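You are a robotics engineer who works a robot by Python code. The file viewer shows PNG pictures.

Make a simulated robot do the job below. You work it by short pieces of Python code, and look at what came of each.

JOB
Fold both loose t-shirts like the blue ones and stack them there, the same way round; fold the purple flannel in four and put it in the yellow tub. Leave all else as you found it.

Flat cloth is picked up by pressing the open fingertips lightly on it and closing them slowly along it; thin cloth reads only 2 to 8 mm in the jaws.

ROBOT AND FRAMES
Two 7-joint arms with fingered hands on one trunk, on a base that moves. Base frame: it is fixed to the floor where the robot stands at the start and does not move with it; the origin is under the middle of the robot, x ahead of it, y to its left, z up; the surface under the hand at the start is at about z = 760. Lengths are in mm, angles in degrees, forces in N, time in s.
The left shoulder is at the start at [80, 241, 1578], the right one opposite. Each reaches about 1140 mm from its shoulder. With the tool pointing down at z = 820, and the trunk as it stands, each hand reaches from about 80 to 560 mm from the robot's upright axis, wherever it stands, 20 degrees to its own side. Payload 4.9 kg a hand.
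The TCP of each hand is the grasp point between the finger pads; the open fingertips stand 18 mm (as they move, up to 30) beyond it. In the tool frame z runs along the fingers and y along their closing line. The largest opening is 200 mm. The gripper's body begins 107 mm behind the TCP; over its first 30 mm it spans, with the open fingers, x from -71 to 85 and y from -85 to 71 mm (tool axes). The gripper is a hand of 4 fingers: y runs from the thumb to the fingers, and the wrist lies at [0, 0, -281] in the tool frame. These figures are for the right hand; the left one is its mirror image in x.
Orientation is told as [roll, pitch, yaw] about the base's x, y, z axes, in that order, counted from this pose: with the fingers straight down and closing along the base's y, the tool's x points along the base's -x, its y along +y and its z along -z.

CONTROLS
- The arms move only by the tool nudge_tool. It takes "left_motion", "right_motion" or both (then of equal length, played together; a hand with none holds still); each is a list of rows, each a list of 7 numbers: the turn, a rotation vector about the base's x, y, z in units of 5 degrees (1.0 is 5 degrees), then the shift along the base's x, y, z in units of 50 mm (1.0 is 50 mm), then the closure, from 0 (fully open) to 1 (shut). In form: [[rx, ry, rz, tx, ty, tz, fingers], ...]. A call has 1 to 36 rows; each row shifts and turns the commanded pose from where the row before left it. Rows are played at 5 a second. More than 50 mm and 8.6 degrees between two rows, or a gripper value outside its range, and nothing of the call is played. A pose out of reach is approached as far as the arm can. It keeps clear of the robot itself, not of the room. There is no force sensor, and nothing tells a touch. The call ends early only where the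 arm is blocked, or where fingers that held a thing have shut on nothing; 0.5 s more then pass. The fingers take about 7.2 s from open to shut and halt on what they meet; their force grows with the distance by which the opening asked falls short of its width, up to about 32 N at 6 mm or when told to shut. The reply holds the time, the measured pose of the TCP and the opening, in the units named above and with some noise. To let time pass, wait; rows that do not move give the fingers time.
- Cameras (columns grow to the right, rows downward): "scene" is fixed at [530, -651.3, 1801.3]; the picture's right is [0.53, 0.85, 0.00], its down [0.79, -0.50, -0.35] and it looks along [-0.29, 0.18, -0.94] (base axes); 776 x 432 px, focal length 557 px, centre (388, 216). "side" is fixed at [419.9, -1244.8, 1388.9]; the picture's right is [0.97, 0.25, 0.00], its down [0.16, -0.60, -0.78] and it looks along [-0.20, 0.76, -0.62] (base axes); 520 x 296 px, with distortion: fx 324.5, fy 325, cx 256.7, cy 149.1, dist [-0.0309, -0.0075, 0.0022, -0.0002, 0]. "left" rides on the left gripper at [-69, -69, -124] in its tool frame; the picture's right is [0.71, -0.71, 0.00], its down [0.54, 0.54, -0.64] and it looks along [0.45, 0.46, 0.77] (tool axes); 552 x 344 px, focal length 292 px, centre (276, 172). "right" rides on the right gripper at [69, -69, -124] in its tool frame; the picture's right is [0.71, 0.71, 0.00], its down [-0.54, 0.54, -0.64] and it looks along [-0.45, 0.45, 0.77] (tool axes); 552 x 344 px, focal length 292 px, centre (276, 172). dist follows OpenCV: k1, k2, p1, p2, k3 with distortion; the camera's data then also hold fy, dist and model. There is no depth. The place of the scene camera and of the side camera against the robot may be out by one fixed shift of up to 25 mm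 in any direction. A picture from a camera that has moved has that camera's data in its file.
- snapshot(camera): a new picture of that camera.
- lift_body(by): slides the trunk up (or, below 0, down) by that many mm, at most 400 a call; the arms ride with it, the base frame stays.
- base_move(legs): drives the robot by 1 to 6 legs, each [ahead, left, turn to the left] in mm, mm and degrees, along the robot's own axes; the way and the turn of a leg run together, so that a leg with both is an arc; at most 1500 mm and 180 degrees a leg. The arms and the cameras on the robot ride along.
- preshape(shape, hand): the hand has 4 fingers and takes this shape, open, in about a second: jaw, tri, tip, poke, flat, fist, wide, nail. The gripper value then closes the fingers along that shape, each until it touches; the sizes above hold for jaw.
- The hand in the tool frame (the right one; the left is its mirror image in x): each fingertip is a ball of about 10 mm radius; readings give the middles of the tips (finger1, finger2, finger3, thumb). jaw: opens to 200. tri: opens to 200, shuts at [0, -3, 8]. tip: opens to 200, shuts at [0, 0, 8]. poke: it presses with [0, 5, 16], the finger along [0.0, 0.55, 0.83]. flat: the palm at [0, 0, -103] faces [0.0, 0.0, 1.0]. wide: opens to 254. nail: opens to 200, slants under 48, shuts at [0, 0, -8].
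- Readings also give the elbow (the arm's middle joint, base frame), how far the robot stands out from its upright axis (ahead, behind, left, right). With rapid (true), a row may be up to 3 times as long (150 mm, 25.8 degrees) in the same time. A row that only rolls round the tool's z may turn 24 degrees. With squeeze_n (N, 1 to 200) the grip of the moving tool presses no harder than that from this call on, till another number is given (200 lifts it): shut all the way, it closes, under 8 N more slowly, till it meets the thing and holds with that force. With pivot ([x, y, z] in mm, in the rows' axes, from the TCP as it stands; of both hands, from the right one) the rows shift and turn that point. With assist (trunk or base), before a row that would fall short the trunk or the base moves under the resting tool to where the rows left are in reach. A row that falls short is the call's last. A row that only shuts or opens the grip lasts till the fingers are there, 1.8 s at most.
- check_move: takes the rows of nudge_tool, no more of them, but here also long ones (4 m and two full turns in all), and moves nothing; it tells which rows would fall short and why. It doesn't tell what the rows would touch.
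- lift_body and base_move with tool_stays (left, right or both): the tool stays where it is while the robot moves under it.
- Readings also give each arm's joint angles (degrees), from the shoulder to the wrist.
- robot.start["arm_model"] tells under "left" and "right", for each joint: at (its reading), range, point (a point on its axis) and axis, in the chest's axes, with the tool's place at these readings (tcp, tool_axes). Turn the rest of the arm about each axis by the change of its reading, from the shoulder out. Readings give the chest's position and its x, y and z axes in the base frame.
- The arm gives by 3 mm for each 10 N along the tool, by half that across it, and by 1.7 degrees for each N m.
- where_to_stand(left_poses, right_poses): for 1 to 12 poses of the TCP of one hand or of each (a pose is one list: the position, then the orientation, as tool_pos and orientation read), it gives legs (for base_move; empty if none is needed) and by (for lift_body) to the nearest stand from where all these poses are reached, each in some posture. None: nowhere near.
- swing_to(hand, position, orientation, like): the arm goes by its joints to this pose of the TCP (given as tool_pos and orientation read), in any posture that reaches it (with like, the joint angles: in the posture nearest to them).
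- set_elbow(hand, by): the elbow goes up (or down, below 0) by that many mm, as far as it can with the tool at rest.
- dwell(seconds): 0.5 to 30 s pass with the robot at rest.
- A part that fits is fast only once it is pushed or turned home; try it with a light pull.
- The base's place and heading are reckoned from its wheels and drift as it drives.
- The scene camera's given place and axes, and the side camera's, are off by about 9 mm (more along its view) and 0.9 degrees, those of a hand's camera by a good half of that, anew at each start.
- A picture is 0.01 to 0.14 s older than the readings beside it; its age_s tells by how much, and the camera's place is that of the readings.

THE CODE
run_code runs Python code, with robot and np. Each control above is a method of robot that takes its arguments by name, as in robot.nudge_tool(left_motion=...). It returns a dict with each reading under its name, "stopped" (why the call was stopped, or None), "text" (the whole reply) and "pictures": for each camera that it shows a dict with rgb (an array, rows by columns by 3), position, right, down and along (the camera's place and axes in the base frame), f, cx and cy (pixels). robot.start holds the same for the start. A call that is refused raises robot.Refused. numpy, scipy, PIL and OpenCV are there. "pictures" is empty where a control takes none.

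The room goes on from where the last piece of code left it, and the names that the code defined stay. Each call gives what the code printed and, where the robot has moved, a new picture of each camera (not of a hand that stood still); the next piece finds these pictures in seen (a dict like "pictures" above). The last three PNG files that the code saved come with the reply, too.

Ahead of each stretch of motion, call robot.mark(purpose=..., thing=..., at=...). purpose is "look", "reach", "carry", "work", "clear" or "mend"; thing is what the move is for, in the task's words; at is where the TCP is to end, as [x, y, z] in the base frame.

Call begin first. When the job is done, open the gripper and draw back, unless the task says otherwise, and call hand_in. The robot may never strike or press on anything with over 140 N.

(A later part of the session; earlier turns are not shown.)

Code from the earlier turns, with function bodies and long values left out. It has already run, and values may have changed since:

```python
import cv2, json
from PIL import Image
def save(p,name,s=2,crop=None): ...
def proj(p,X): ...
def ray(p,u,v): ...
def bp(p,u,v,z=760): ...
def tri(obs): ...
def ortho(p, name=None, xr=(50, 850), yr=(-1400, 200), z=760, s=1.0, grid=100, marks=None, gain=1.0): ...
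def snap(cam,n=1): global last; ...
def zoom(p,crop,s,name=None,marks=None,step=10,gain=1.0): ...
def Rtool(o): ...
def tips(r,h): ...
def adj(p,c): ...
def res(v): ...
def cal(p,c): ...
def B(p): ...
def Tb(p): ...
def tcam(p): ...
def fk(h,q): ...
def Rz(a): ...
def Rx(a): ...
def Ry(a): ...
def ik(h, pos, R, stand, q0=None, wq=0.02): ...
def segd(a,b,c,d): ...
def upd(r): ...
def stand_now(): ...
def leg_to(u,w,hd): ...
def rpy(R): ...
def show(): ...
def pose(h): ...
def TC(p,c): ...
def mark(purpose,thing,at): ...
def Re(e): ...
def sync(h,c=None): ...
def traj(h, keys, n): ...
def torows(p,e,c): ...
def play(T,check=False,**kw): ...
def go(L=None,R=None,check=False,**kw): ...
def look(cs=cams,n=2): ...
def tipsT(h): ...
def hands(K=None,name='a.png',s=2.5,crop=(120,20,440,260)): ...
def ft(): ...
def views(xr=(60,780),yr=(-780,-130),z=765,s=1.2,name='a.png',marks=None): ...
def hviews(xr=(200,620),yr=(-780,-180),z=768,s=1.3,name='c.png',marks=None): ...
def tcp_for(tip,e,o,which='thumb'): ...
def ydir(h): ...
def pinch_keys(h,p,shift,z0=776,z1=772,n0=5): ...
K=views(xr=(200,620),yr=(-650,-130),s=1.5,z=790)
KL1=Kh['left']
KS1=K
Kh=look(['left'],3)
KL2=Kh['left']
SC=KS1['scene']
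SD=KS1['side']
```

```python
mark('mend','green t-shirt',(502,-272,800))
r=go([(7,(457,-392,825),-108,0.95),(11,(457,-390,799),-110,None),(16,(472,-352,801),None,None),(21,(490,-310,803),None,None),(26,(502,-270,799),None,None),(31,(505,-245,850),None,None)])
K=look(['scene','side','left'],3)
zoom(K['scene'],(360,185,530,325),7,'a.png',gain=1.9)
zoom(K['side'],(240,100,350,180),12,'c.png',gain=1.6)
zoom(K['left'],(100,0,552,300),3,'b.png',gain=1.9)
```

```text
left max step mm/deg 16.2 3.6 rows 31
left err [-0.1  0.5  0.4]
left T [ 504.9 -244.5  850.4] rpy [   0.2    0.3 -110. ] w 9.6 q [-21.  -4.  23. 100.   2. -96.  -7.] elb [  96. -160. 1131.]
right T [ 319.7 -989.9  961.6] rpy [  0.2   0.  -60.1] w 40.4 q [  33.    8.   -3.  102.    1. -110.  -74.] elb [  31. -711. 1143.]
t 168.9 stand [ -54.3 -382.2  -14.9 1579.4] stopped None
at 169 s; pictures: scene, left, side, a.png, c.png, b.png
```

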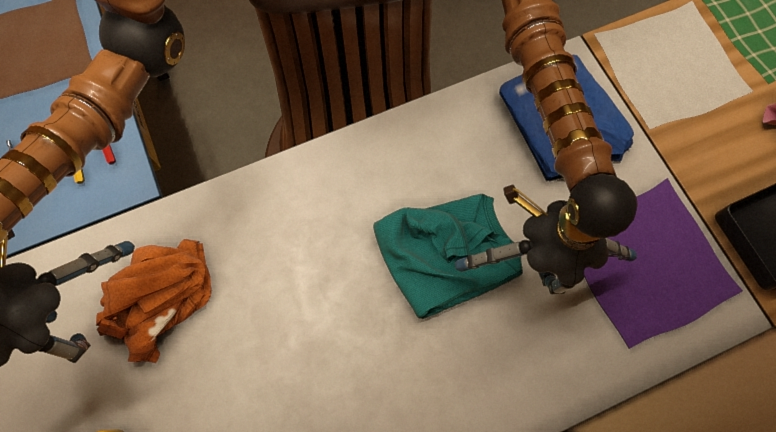

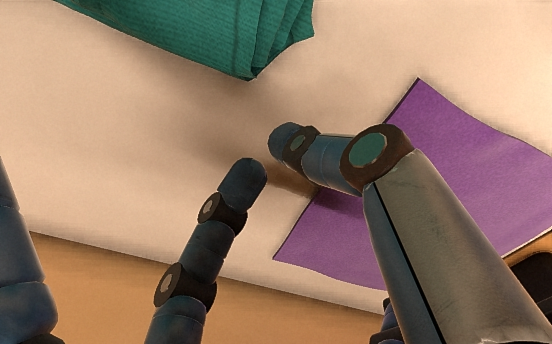

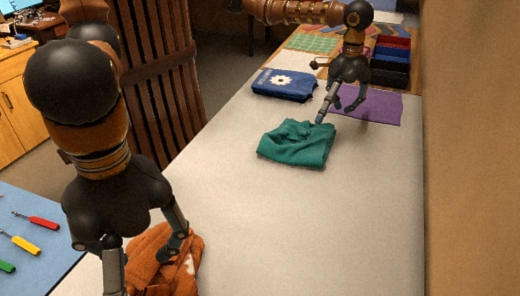

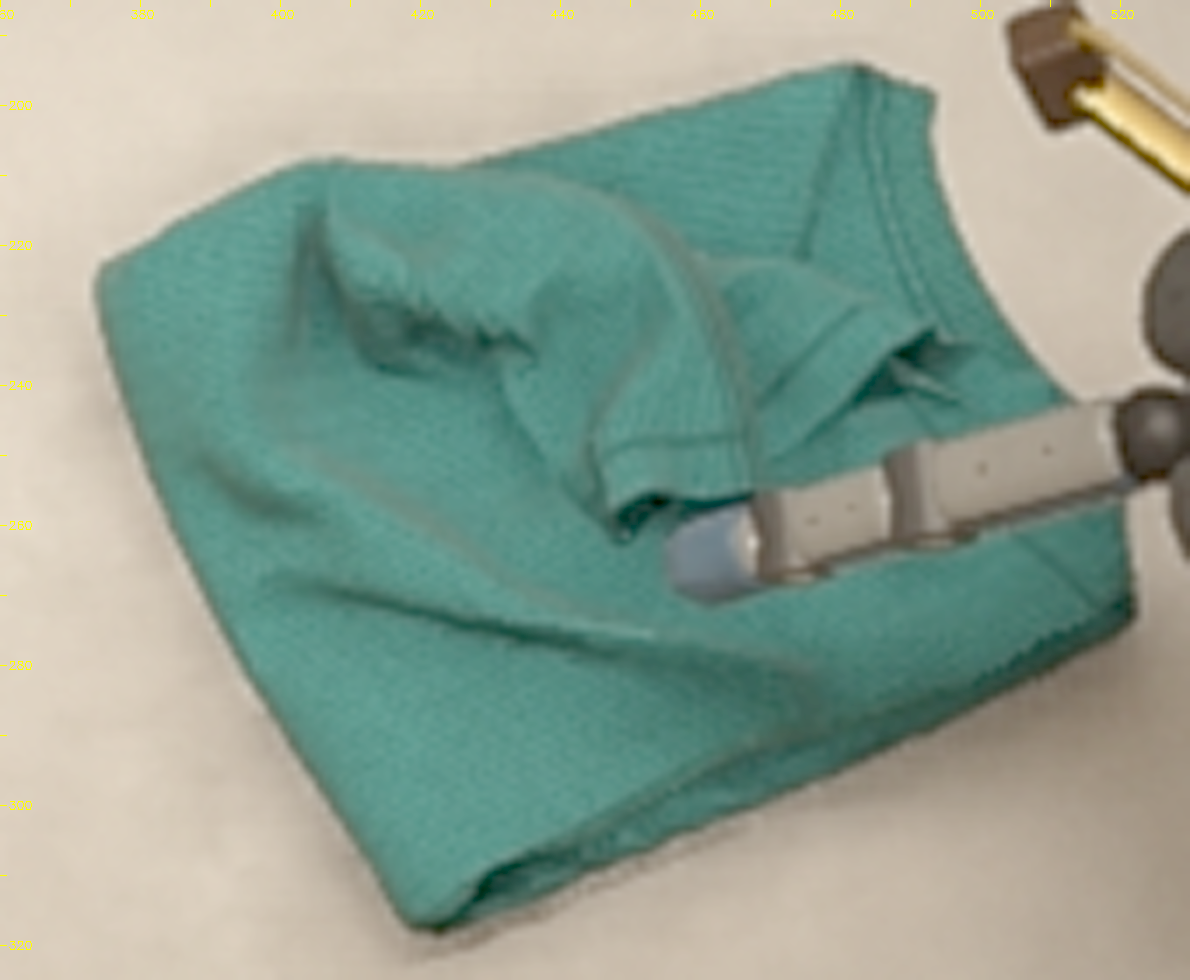

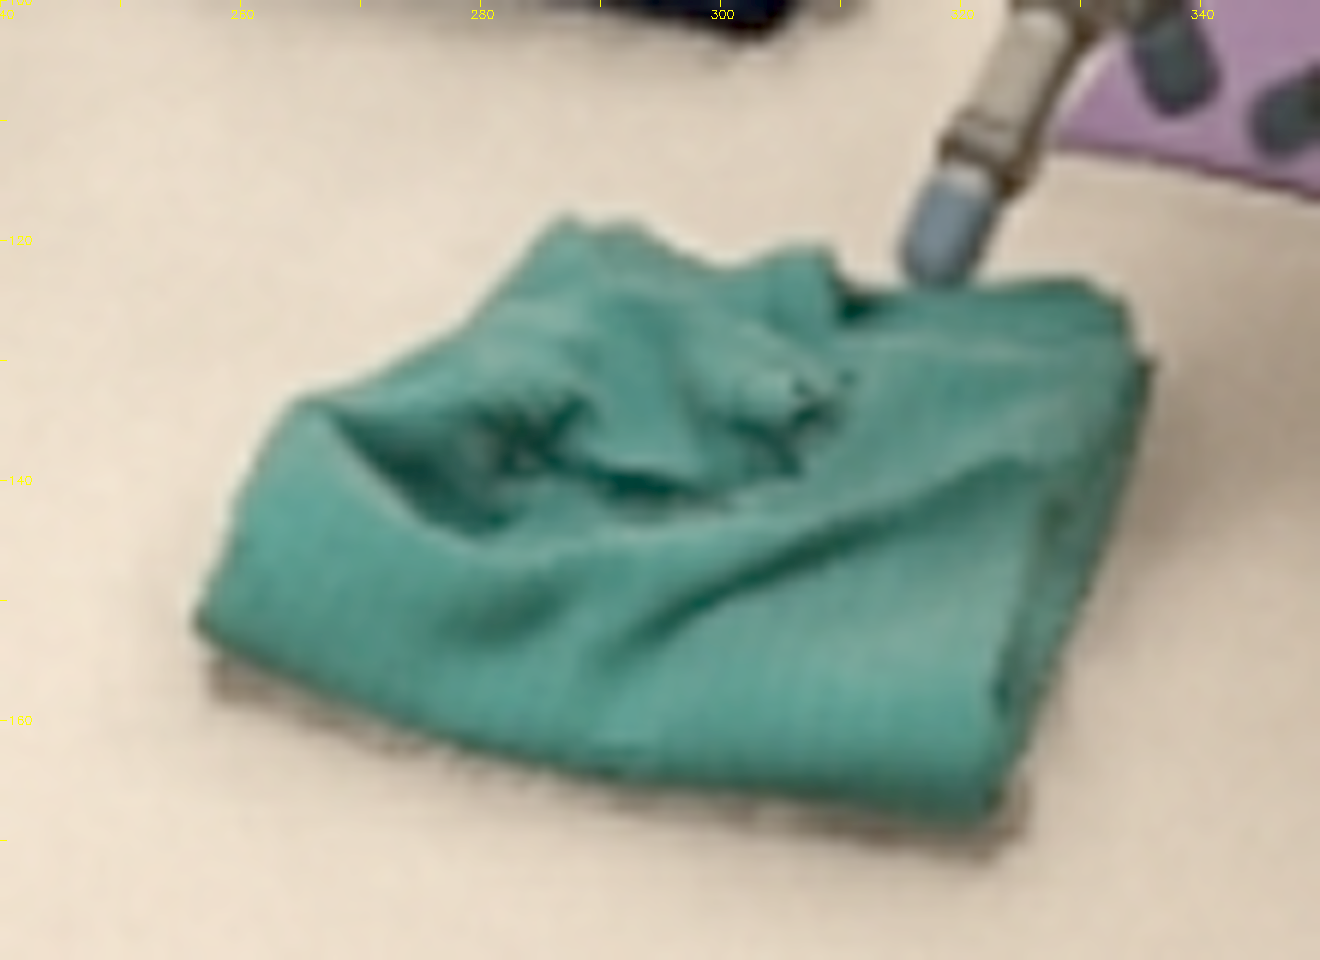

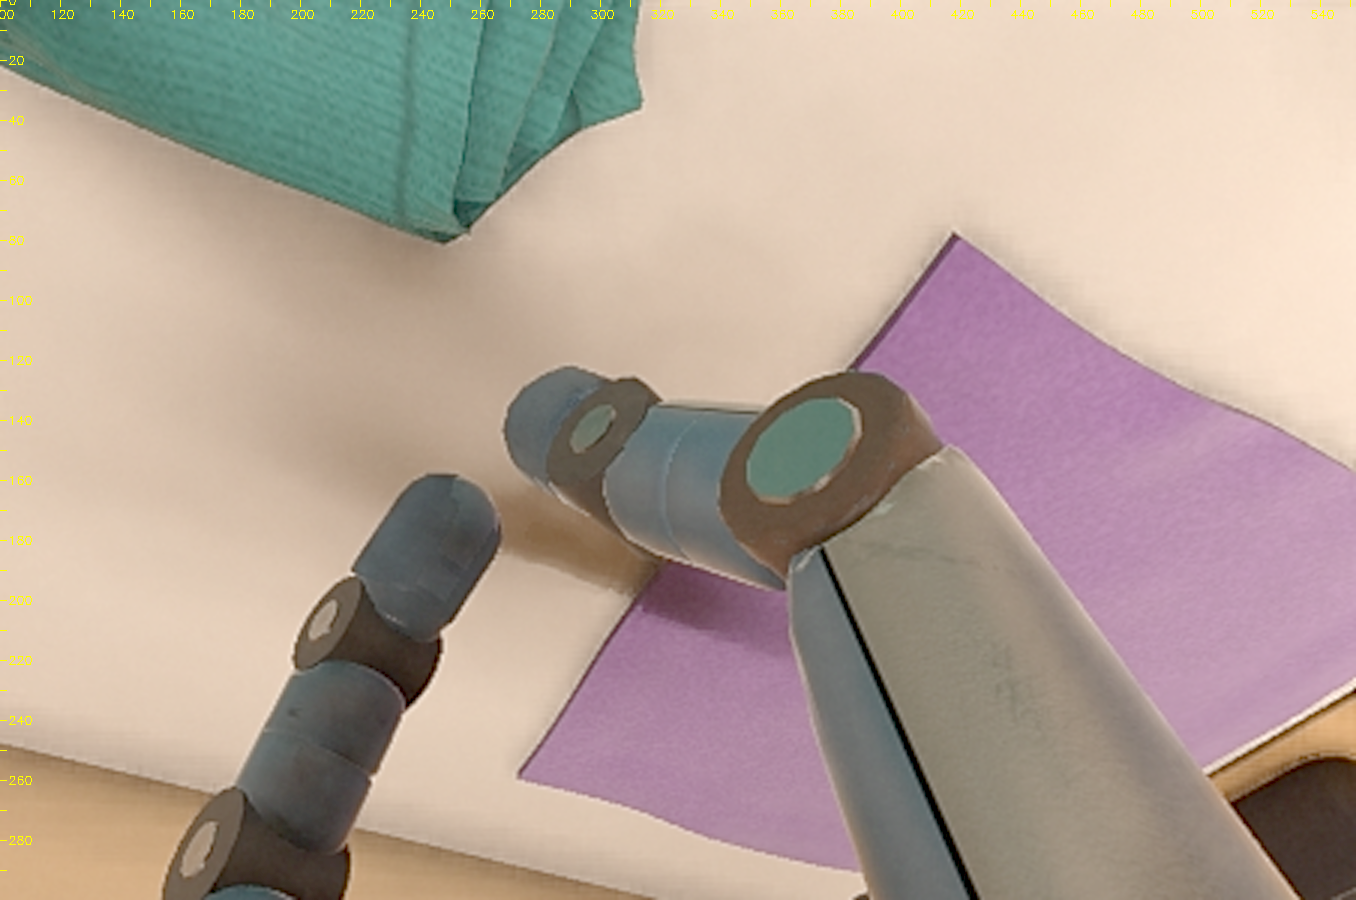

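```python
print(tri([(K['scene'],449,261),(K['side'],306,139)]))
mark('mend','green t-shirt',(312,-265,800))
r=go([(7,(470,-350,850),-75,None),(12,(440,-404,828),-50,None),(16,(437,-402,799),-48,None),(22,(395,-362,802),None,None),(28,(350,-312,804),None,None),(33,(315,-268,800),None,None),(36,(300,-248,830),None,None)])
K=look(['scene','side','left'],3)
zoom(K['scene'],(360,175,540,325),7,'a.png',gain=1.9)
zoom(K['side'],(240,100,350,180),12,'c.png',gain=1.6)
zoom(K['left'],(0,0,452,300),3,'b.png',gain=1.9)
```

```text
(array([ 426.7, -386.8,  792.5]), [0.5626714221327235, 0.5626714221327359])
left max step mm/deg 21.1 6.6 rows 36
left err [0.2 0.5 0.8]
left T [ 300.2 -247.5  830.8] rpy [ -0.2  -0.1 -47.8] w 9.6 q [-29. -30.  12. 117.   6. -87.  75.] elb [ -48.  -33. 1172.]
right T [ 319.6 -989.7  961.7] rpy [  0.2   0.  -60.1] w 40.4 q [  33.    8.   -3.  102.    1. -110.  -74.] elb [  32. -711. 1142.]
t 176.5 stand [ -54.3 -382.2  -14.9 1579. ] stopped None
at 177 s; pictures: scene, left, side, a.png, c.png, b.png
```

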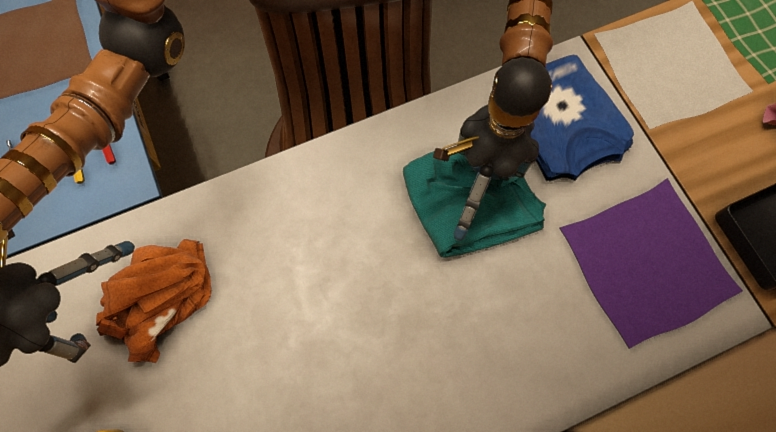

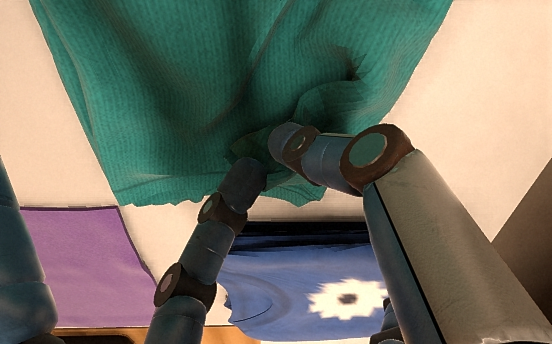

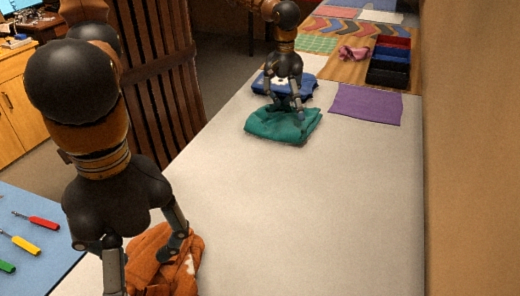

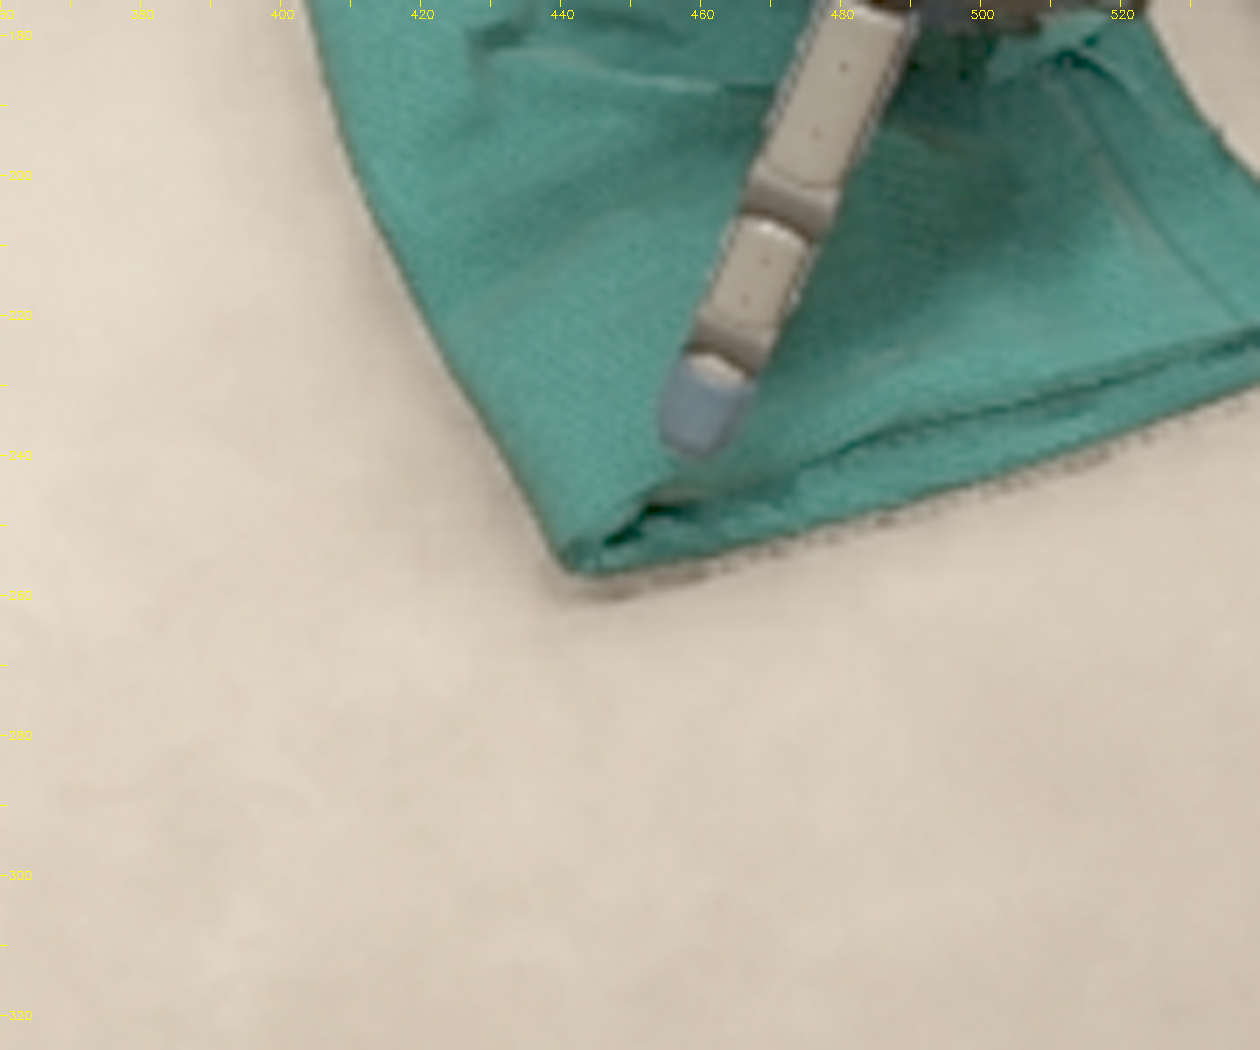

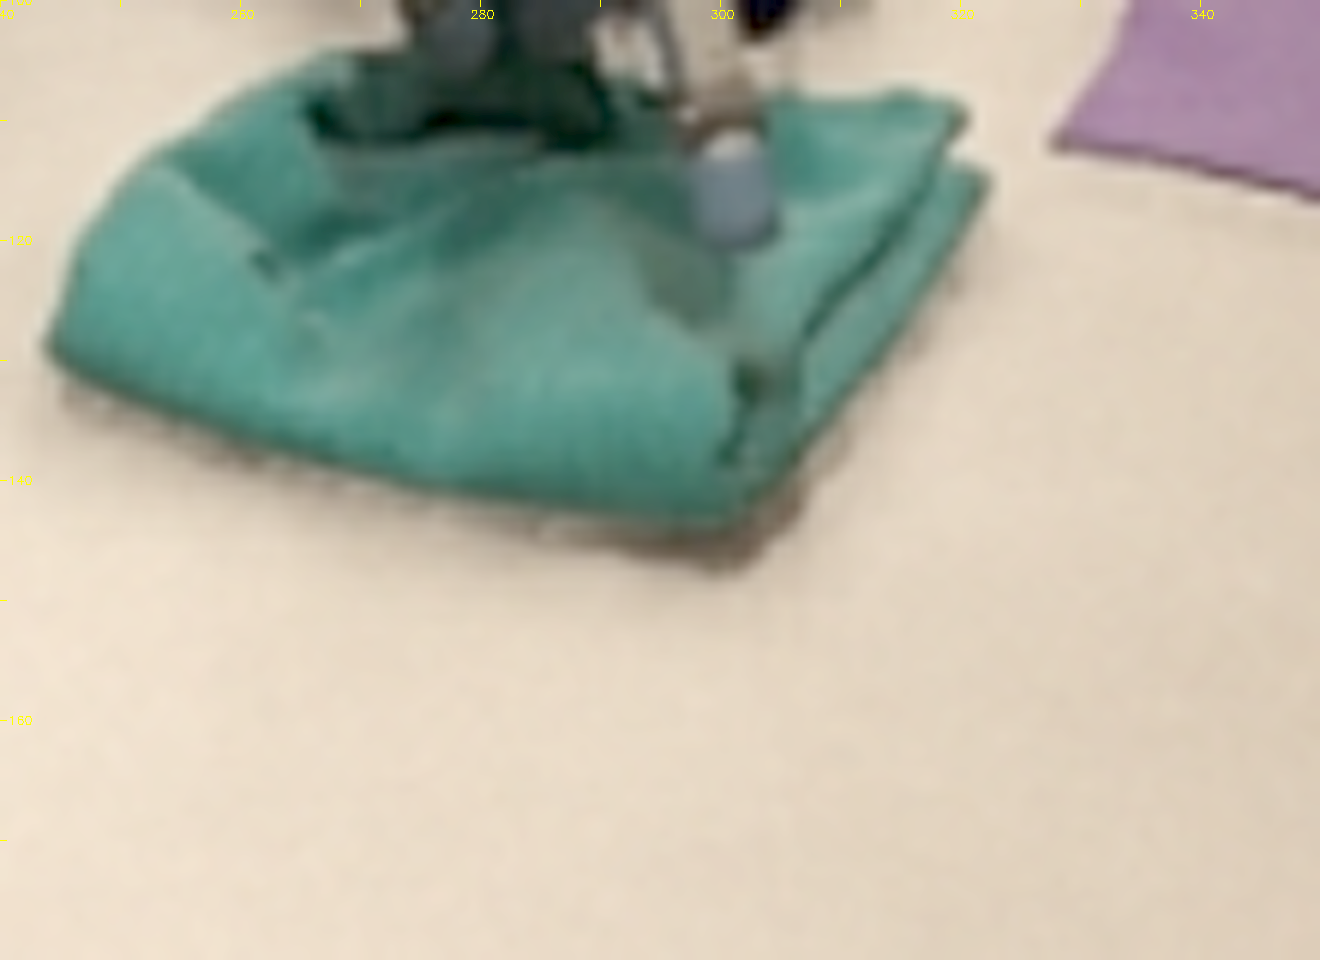

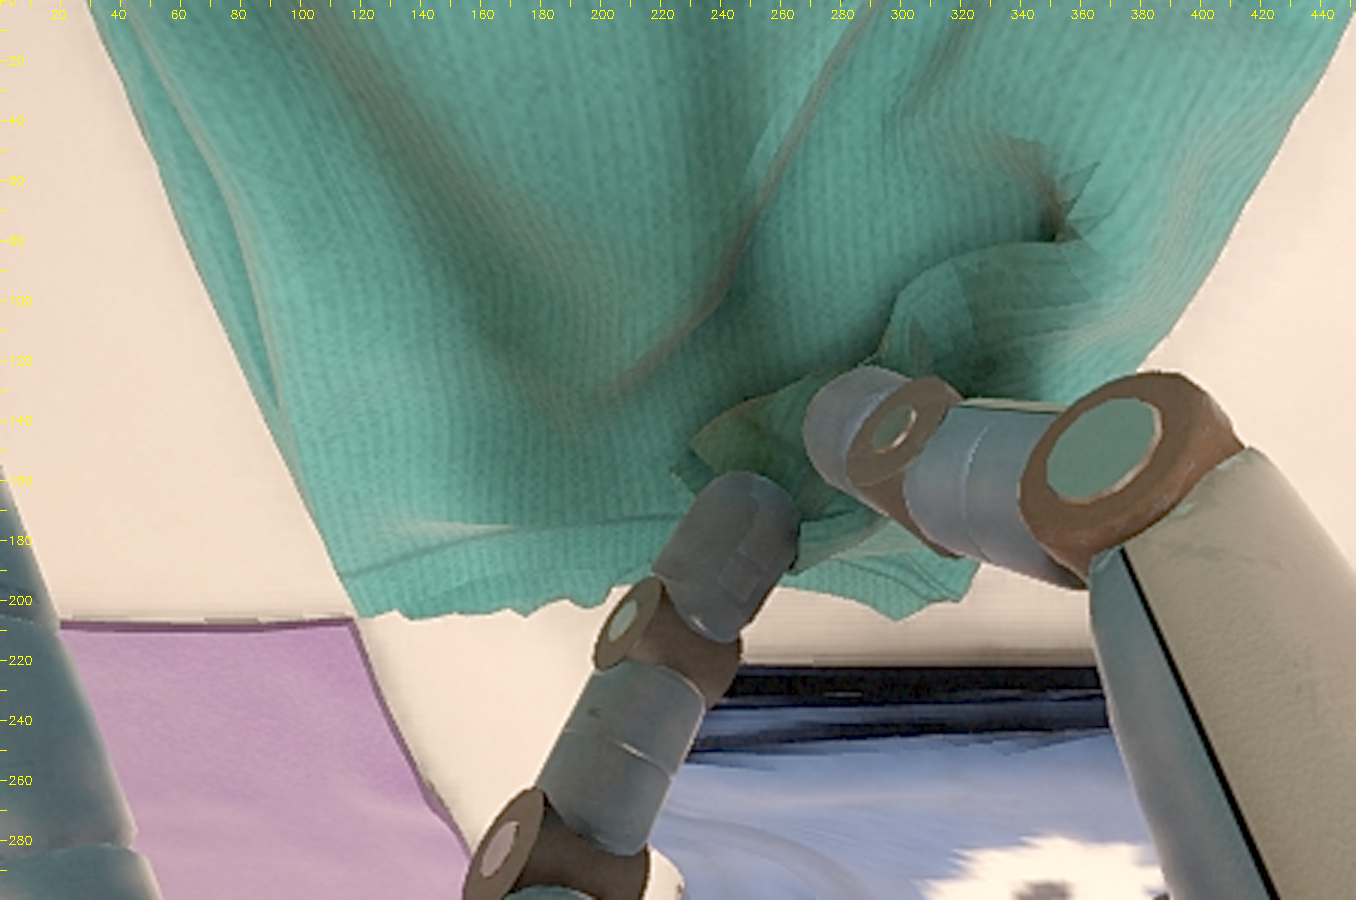

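```python
KLa=K['left']
Ks=K
ortho(K['scene'],'a.png',xr=(180,520),yr=(-480,-100),z=780,s=2.5,grid=50,gain=1.3)
print(tri([(K['scene'],441,256),(K['side'],301,143)]),tri([(K['scene'],403,170),(K['side'],244,129)]),tri([(K['scene'],543,227),(K['side'],322,115)]))
```

```text
(array([ 411.6, -393.6,  778.6]), [1.729290947250408, 1.7292909472504188]) (array([ 218.7, -387.8,  777.3]), [0.754822905508944, 0.7548229055089565]) (array([ 432.7, -183.9,  762.9]), [0.019994810505945034, 0.019994810505765077])
at 177 s; pictures: a.png
```

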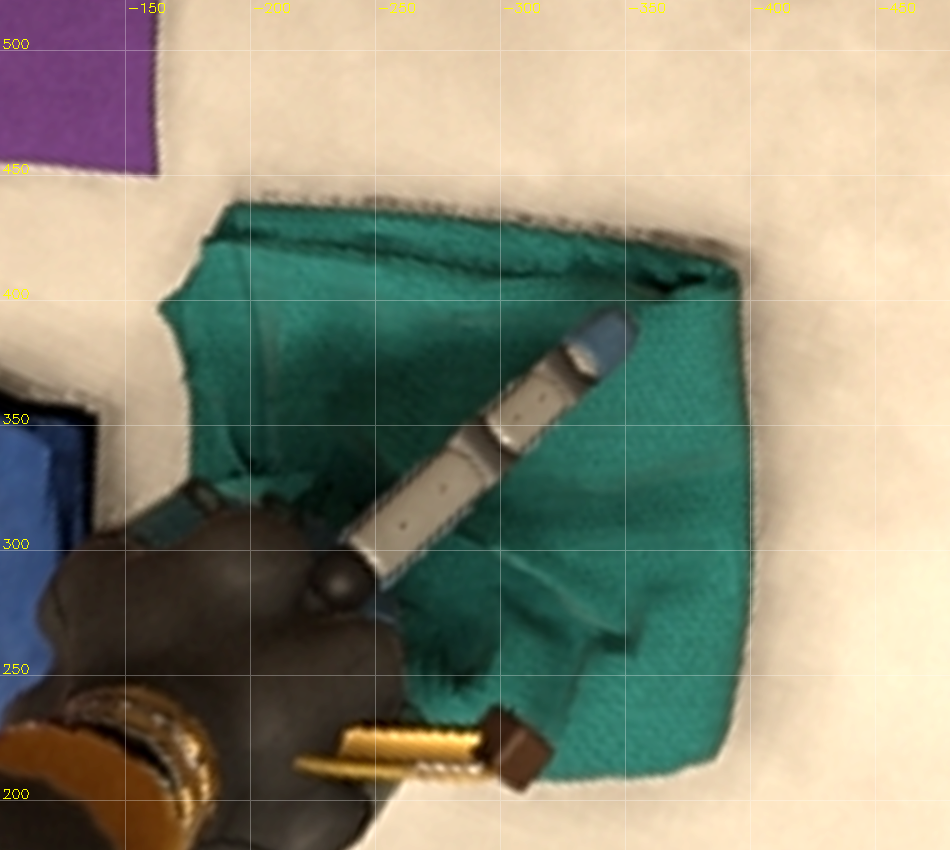

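```python
mark('mend','green t-shirt',(275,-235,880))
r=go([(10,(275,-235,885),-48,0.8)],[(16,(320,-560,900),(15,0,0),0.95)])
K=look(['scene','side','left','right'],3)
zoom(K['scene'],(390,135,560,270),7,'a.png',gain=1.9)
zoom(K['right'],(200,100,552,344),4,'c.png',gain=1.6)
zoom(K['left'],(60,0,452,260),3.6,'b.png',gain=1.9)
```

```text
left max step mm/deg 9.1 0.0 rows 16
right max step mm/deg 40.5 5.8 rows 16
left err [ 0.6  1.5 -0.3]
right err [-1.  -0.1  1.3]
left T [ 275.6 -233.5  884.7] rpy [ -0.2   0.1 -47.8] w 40.4 q [-28. -35.  12. 127.   7. -93.  76.] elb [ -71.  -13. 1188.]
right T [ 319.  -560.1  901.3] rpy [15.1  0.2  0. ] w 9.2 q [  14.  -13.  -23.  113.   10. -103.  -94.] elb [ -91. -589. 1135.]
t 180.9 stand [ -54.3 -382.2  -14.9 1578.5] stopped None
at 181 s; pictures: scene, right, left, side, a.png, c.png, b.png
```

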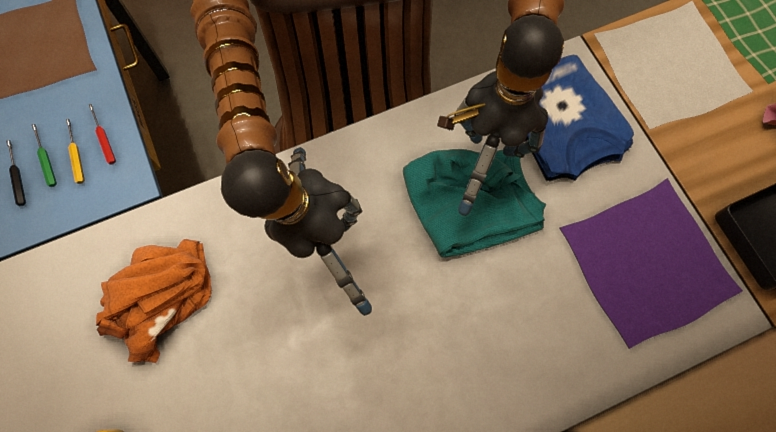

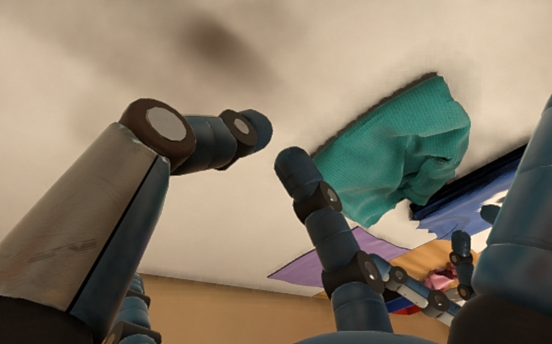

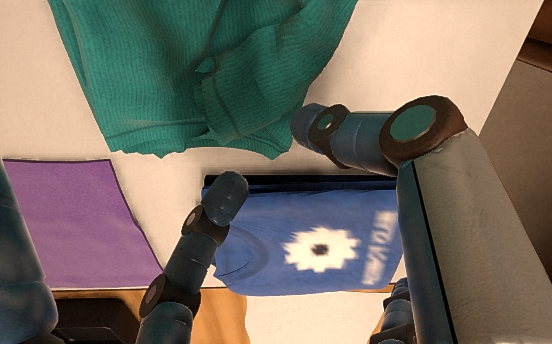

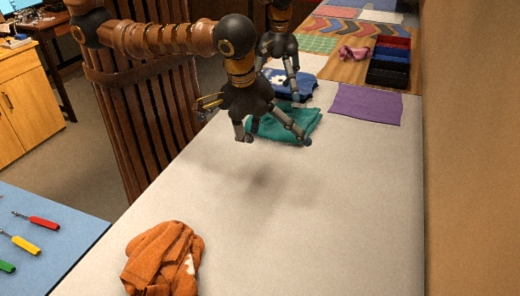

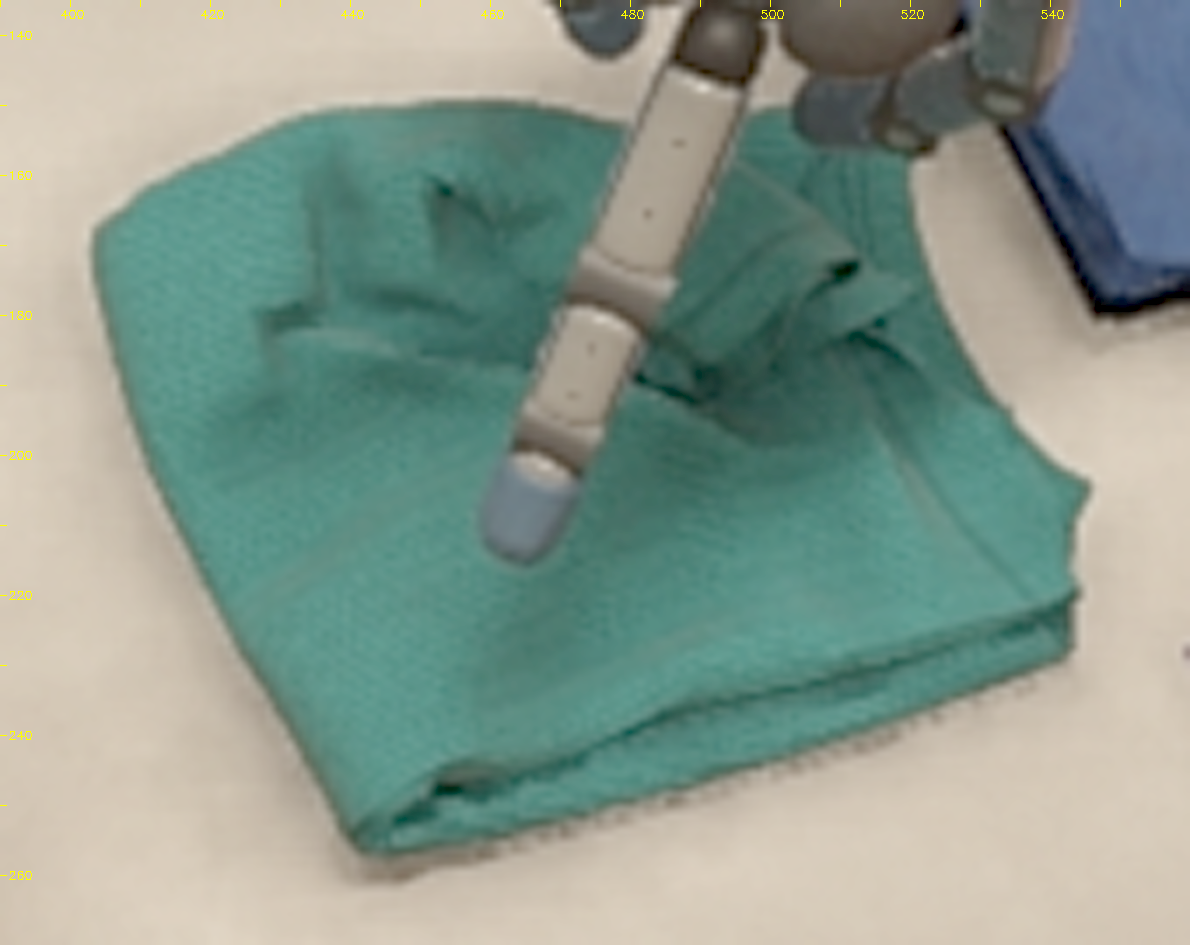

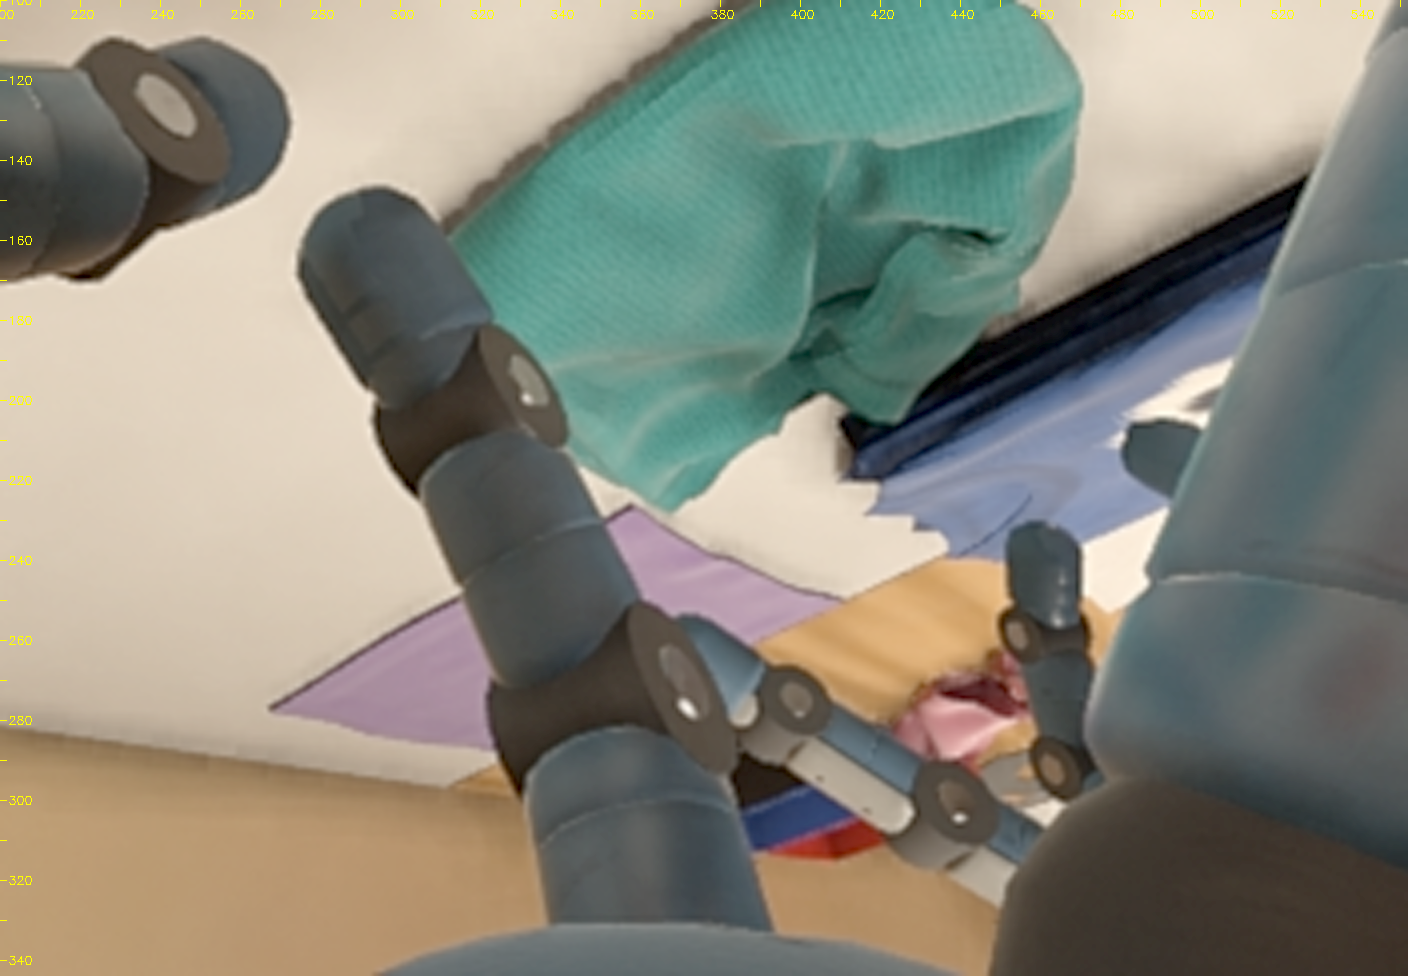

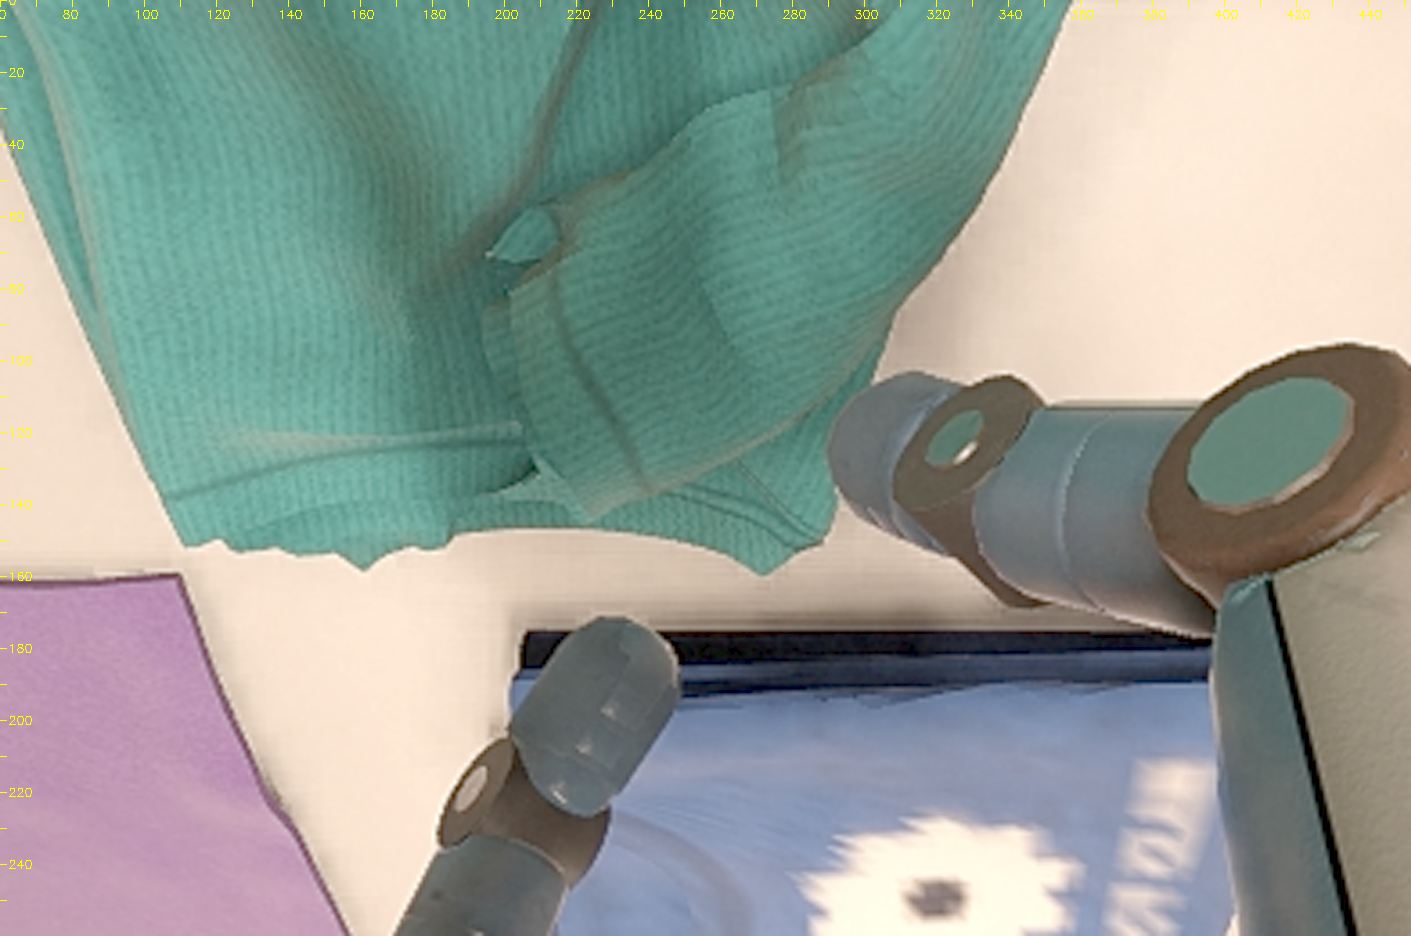

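```python
for n,o in [('strip corner',[(K['left'],196,71),(K['scene'],491,191),(KLa,230,148)]),('true corner',[(K['left'],222,143),(K['scene'],512,173),(K['right'],424,205)]),
 ('hem bend',[(K['left'],202,81),(KLa,246,166)]),('edge pt',[(K['left'],256,29),(KLa,300,100)]),('edge2',[(K['left'],305,5),(KLa,350,80)]),('under',[(K['left'],194,85),(KLa,224,157)]),('ridge end',[(K['left'],178,78),(KLa,200,132)]),('hem far',[(K['left'],111,151),(KLa,119,205)])]:
    print(n,tri(o))
ortho(K['left'],'a.png',xr=(200,440),yr=(-330,-140),z=792,s=4.5,grid=20,gain=1.6)
```

```text
strip corner (array([ 328.5, -249.5,  795. ]), [5.231340287812831, 6.519483862904299, 10.02594035924613])
true corner (array([ 318.2, -201. ,  805.6]), [3.055055037694258, 2.5337989586308796, 1.4239087674900333])
hem bend (array([ 306.8, -272.6,  857.6]), [0.3855585021487047, 0.3855585021486918])
edge pt (array([ 281.3, -288.2,  829.7]), [2.269610539587487, 2.2696105395875406])
edge2 (array([ 256.7, -296. ,  824.5]), [5.300116647315879, 5.300116647315796])
under (array([ 319.7, -260.5,  833.9]), [0.6991892636969348, 0.699189263696904])
ridge end (array([ 343. , -248.7,  790.7]), [0.18739167781570168, 0.18739167781571048])
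hem far (array([ 420.4, -184. ,  789.1]), [0.1811083312062724, 0.18110833120632175])
at 181 s; pictures: a.png
```

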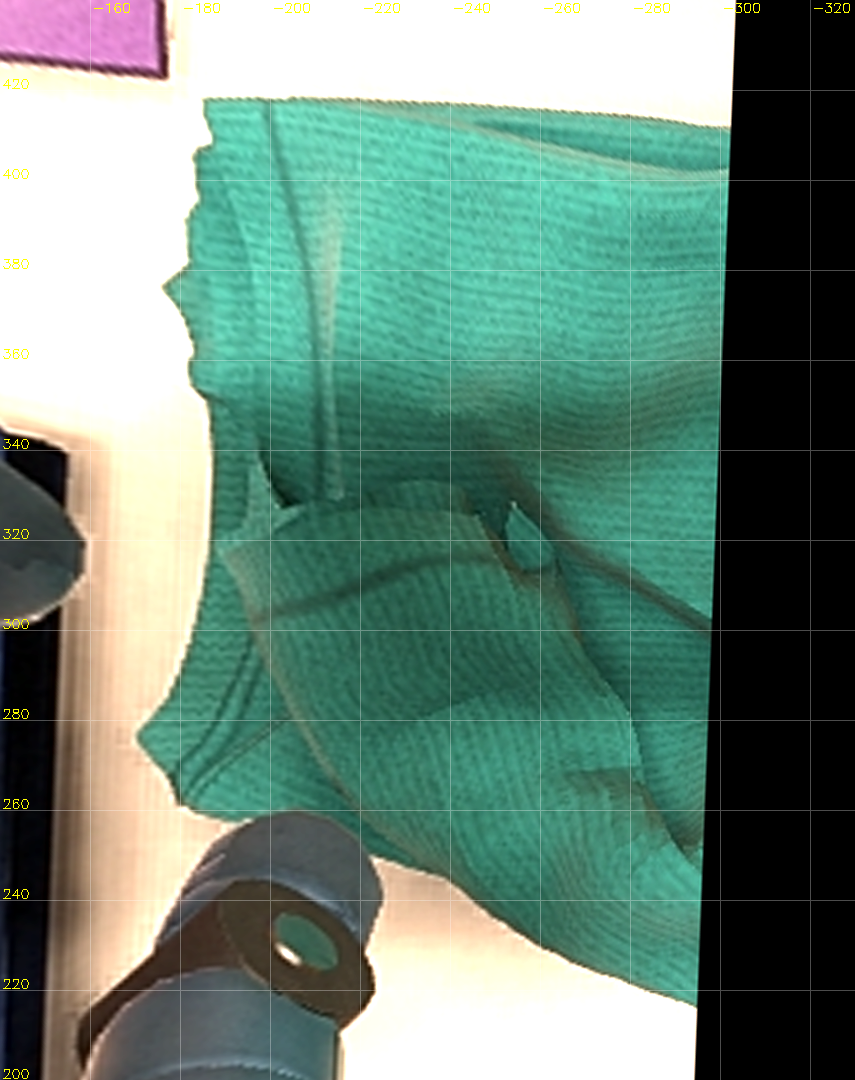

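```python
print(tri([(K['left'],196,71),(K['scene'],491,191)]))
mark('mend','green t-shirt',(311,-247,803))
r=go([(14,(313,-248,835),(-12,0,-120),0.8),(19,(313,-248,805),None,0.8),(23,(311,-247,802),None,0.92),(27,(309,-246,801),None,1.0),(30,None,None,1.0)],squeeze_n=7)
ft()
Kh=look(['left','right'])
zoom(Kh['left'],(100,20,460,280),3.5,'a.png',gain=1.9)
zoom(Kh['right'],(280,60,552,260),4,'c.png',gain=1.6)
```

```text
(array([ 330.8, -249.7,  782.1]), [0.5798515700520289, 0.5798515700519579])
left max step mm/deg 7.4 7.8 rows 30
left err [ 0.4  1.2 -0.3]
left T [ 309.4 -244.8  800.7] rpy [ -12.1    0.2 -120. ] w 21.2 q [-56. -25.  30. 106.  15. -96.  12.] elb [  52.  -13. 1160.]
right T [ 319.1 -560.1  901.4] rpy [15.1  0.2 -0.1] w 9.2 q [  14.  -14.  -23.  113.   10. -102.  -94.] elb [ -91. -588. 1136.]
t 187.9 stand [ -54.3 -382.2  -14.9 1579.3] stopped None
tips L [-116.4    0.     5.9    0.1   12.4    4.3  123.3   -0.1    3.    -0.5  -15.3    5.5] 
tips R [ 146.6    0.   -13.7    0.2   14.4    8.5 -146.4    0.1  -13.4    0.9  -13.8    7.9]
at 188 s; pictures: scene, left, side, a.png, c.png
```

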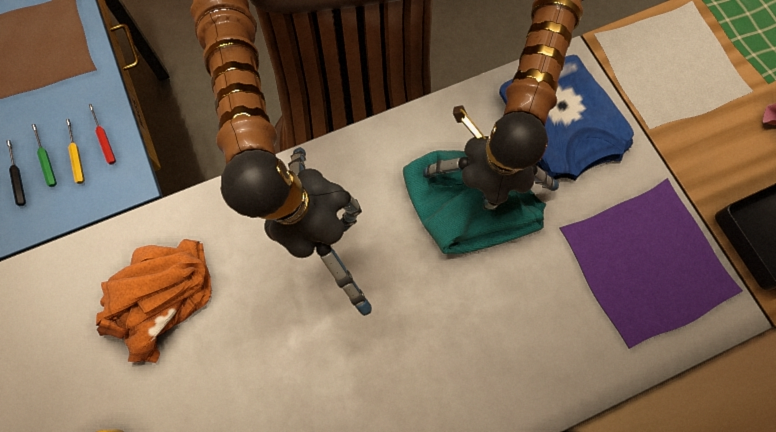

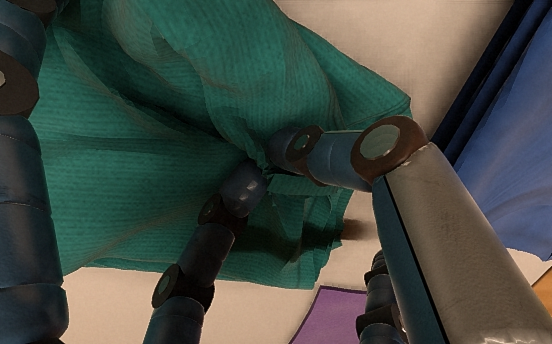

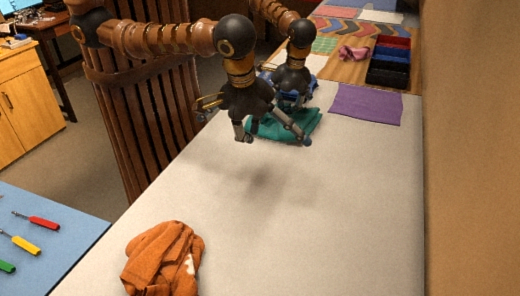

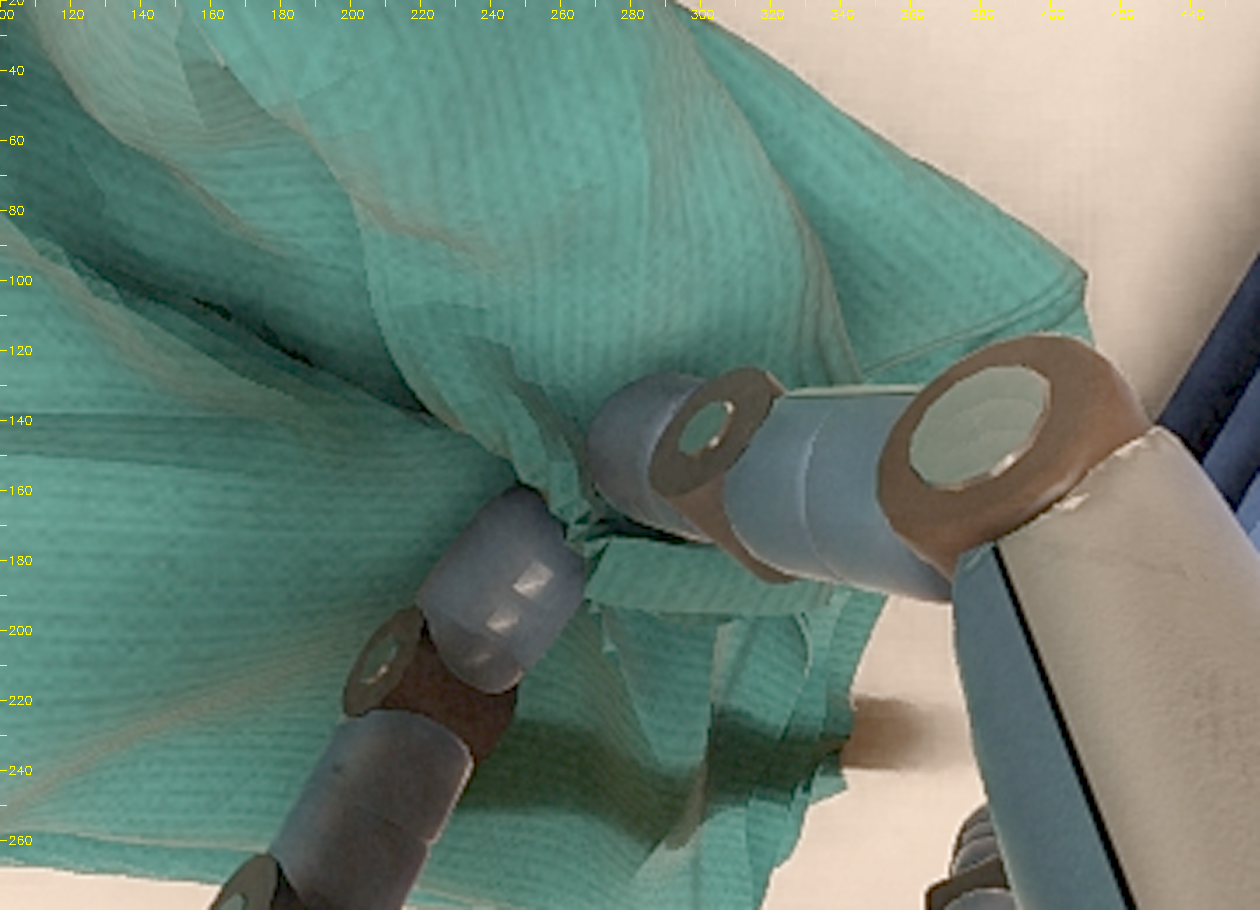

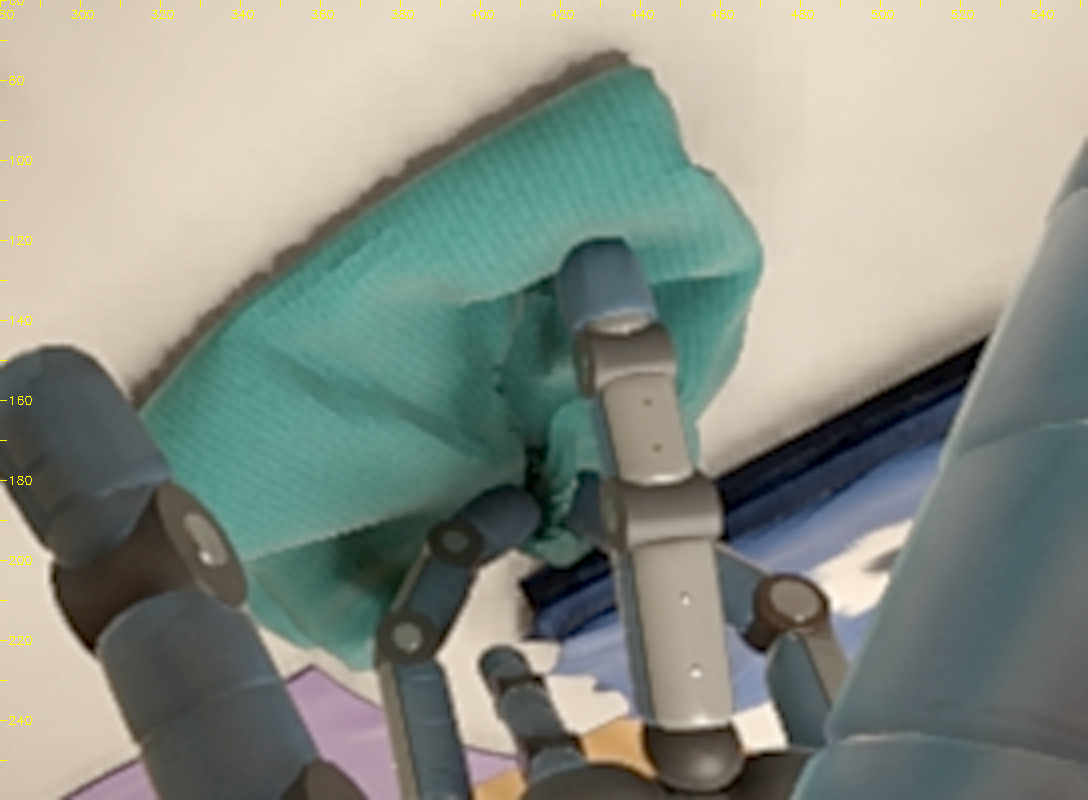

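```python
import inspect
K=views(xr=(80,560),yr=(-560,120),z=790,s=1.1)
show(); print(tipsT('left').round())
Kh=look(['left','right'])
Image.fromarray(np.hstack([zoom(Kh['left'],(0,0,552,344),1.5,gain=1.3,step=0),zoom(Kh['right'],(0,0,552,344),1.5,gain=1.3,step=0)])).save('b.png')
Image.fromarray(np.hstack([zoom(K['scene'],(250,0,776,432),1.6,step=0),cv2.resize(zoom(K['side'],(120,0,480,296),2.335,step=0),(841,691))])).save('c.png')
```

```text
left T [ 309.4 -244.8  800.7] rpy [ -12.1    0.2 -120. ] w 21.2 q [-56. -25.  30. 106.  15. -96.  12.] elb [  52.  -13. 1160.]
right T [ 319.1 -560.1  901.4] rpy [15.1  0.2 -0.1] w 9.2 q [  14.  -14.  -23.  113.   10. -102.  -94.] elb [ -91. -588. 1136.]
t 187.9 stand [ -54.3 -382.2  -14.9 1579.3] stopped None
[[ 250. -345.  795.]
 [ 319. -250.  794.]
 [ 370. -138.  798.]
 [ 295. -237.  799.]]
at 188 s; pictures: a.png, b.png, c.png
```

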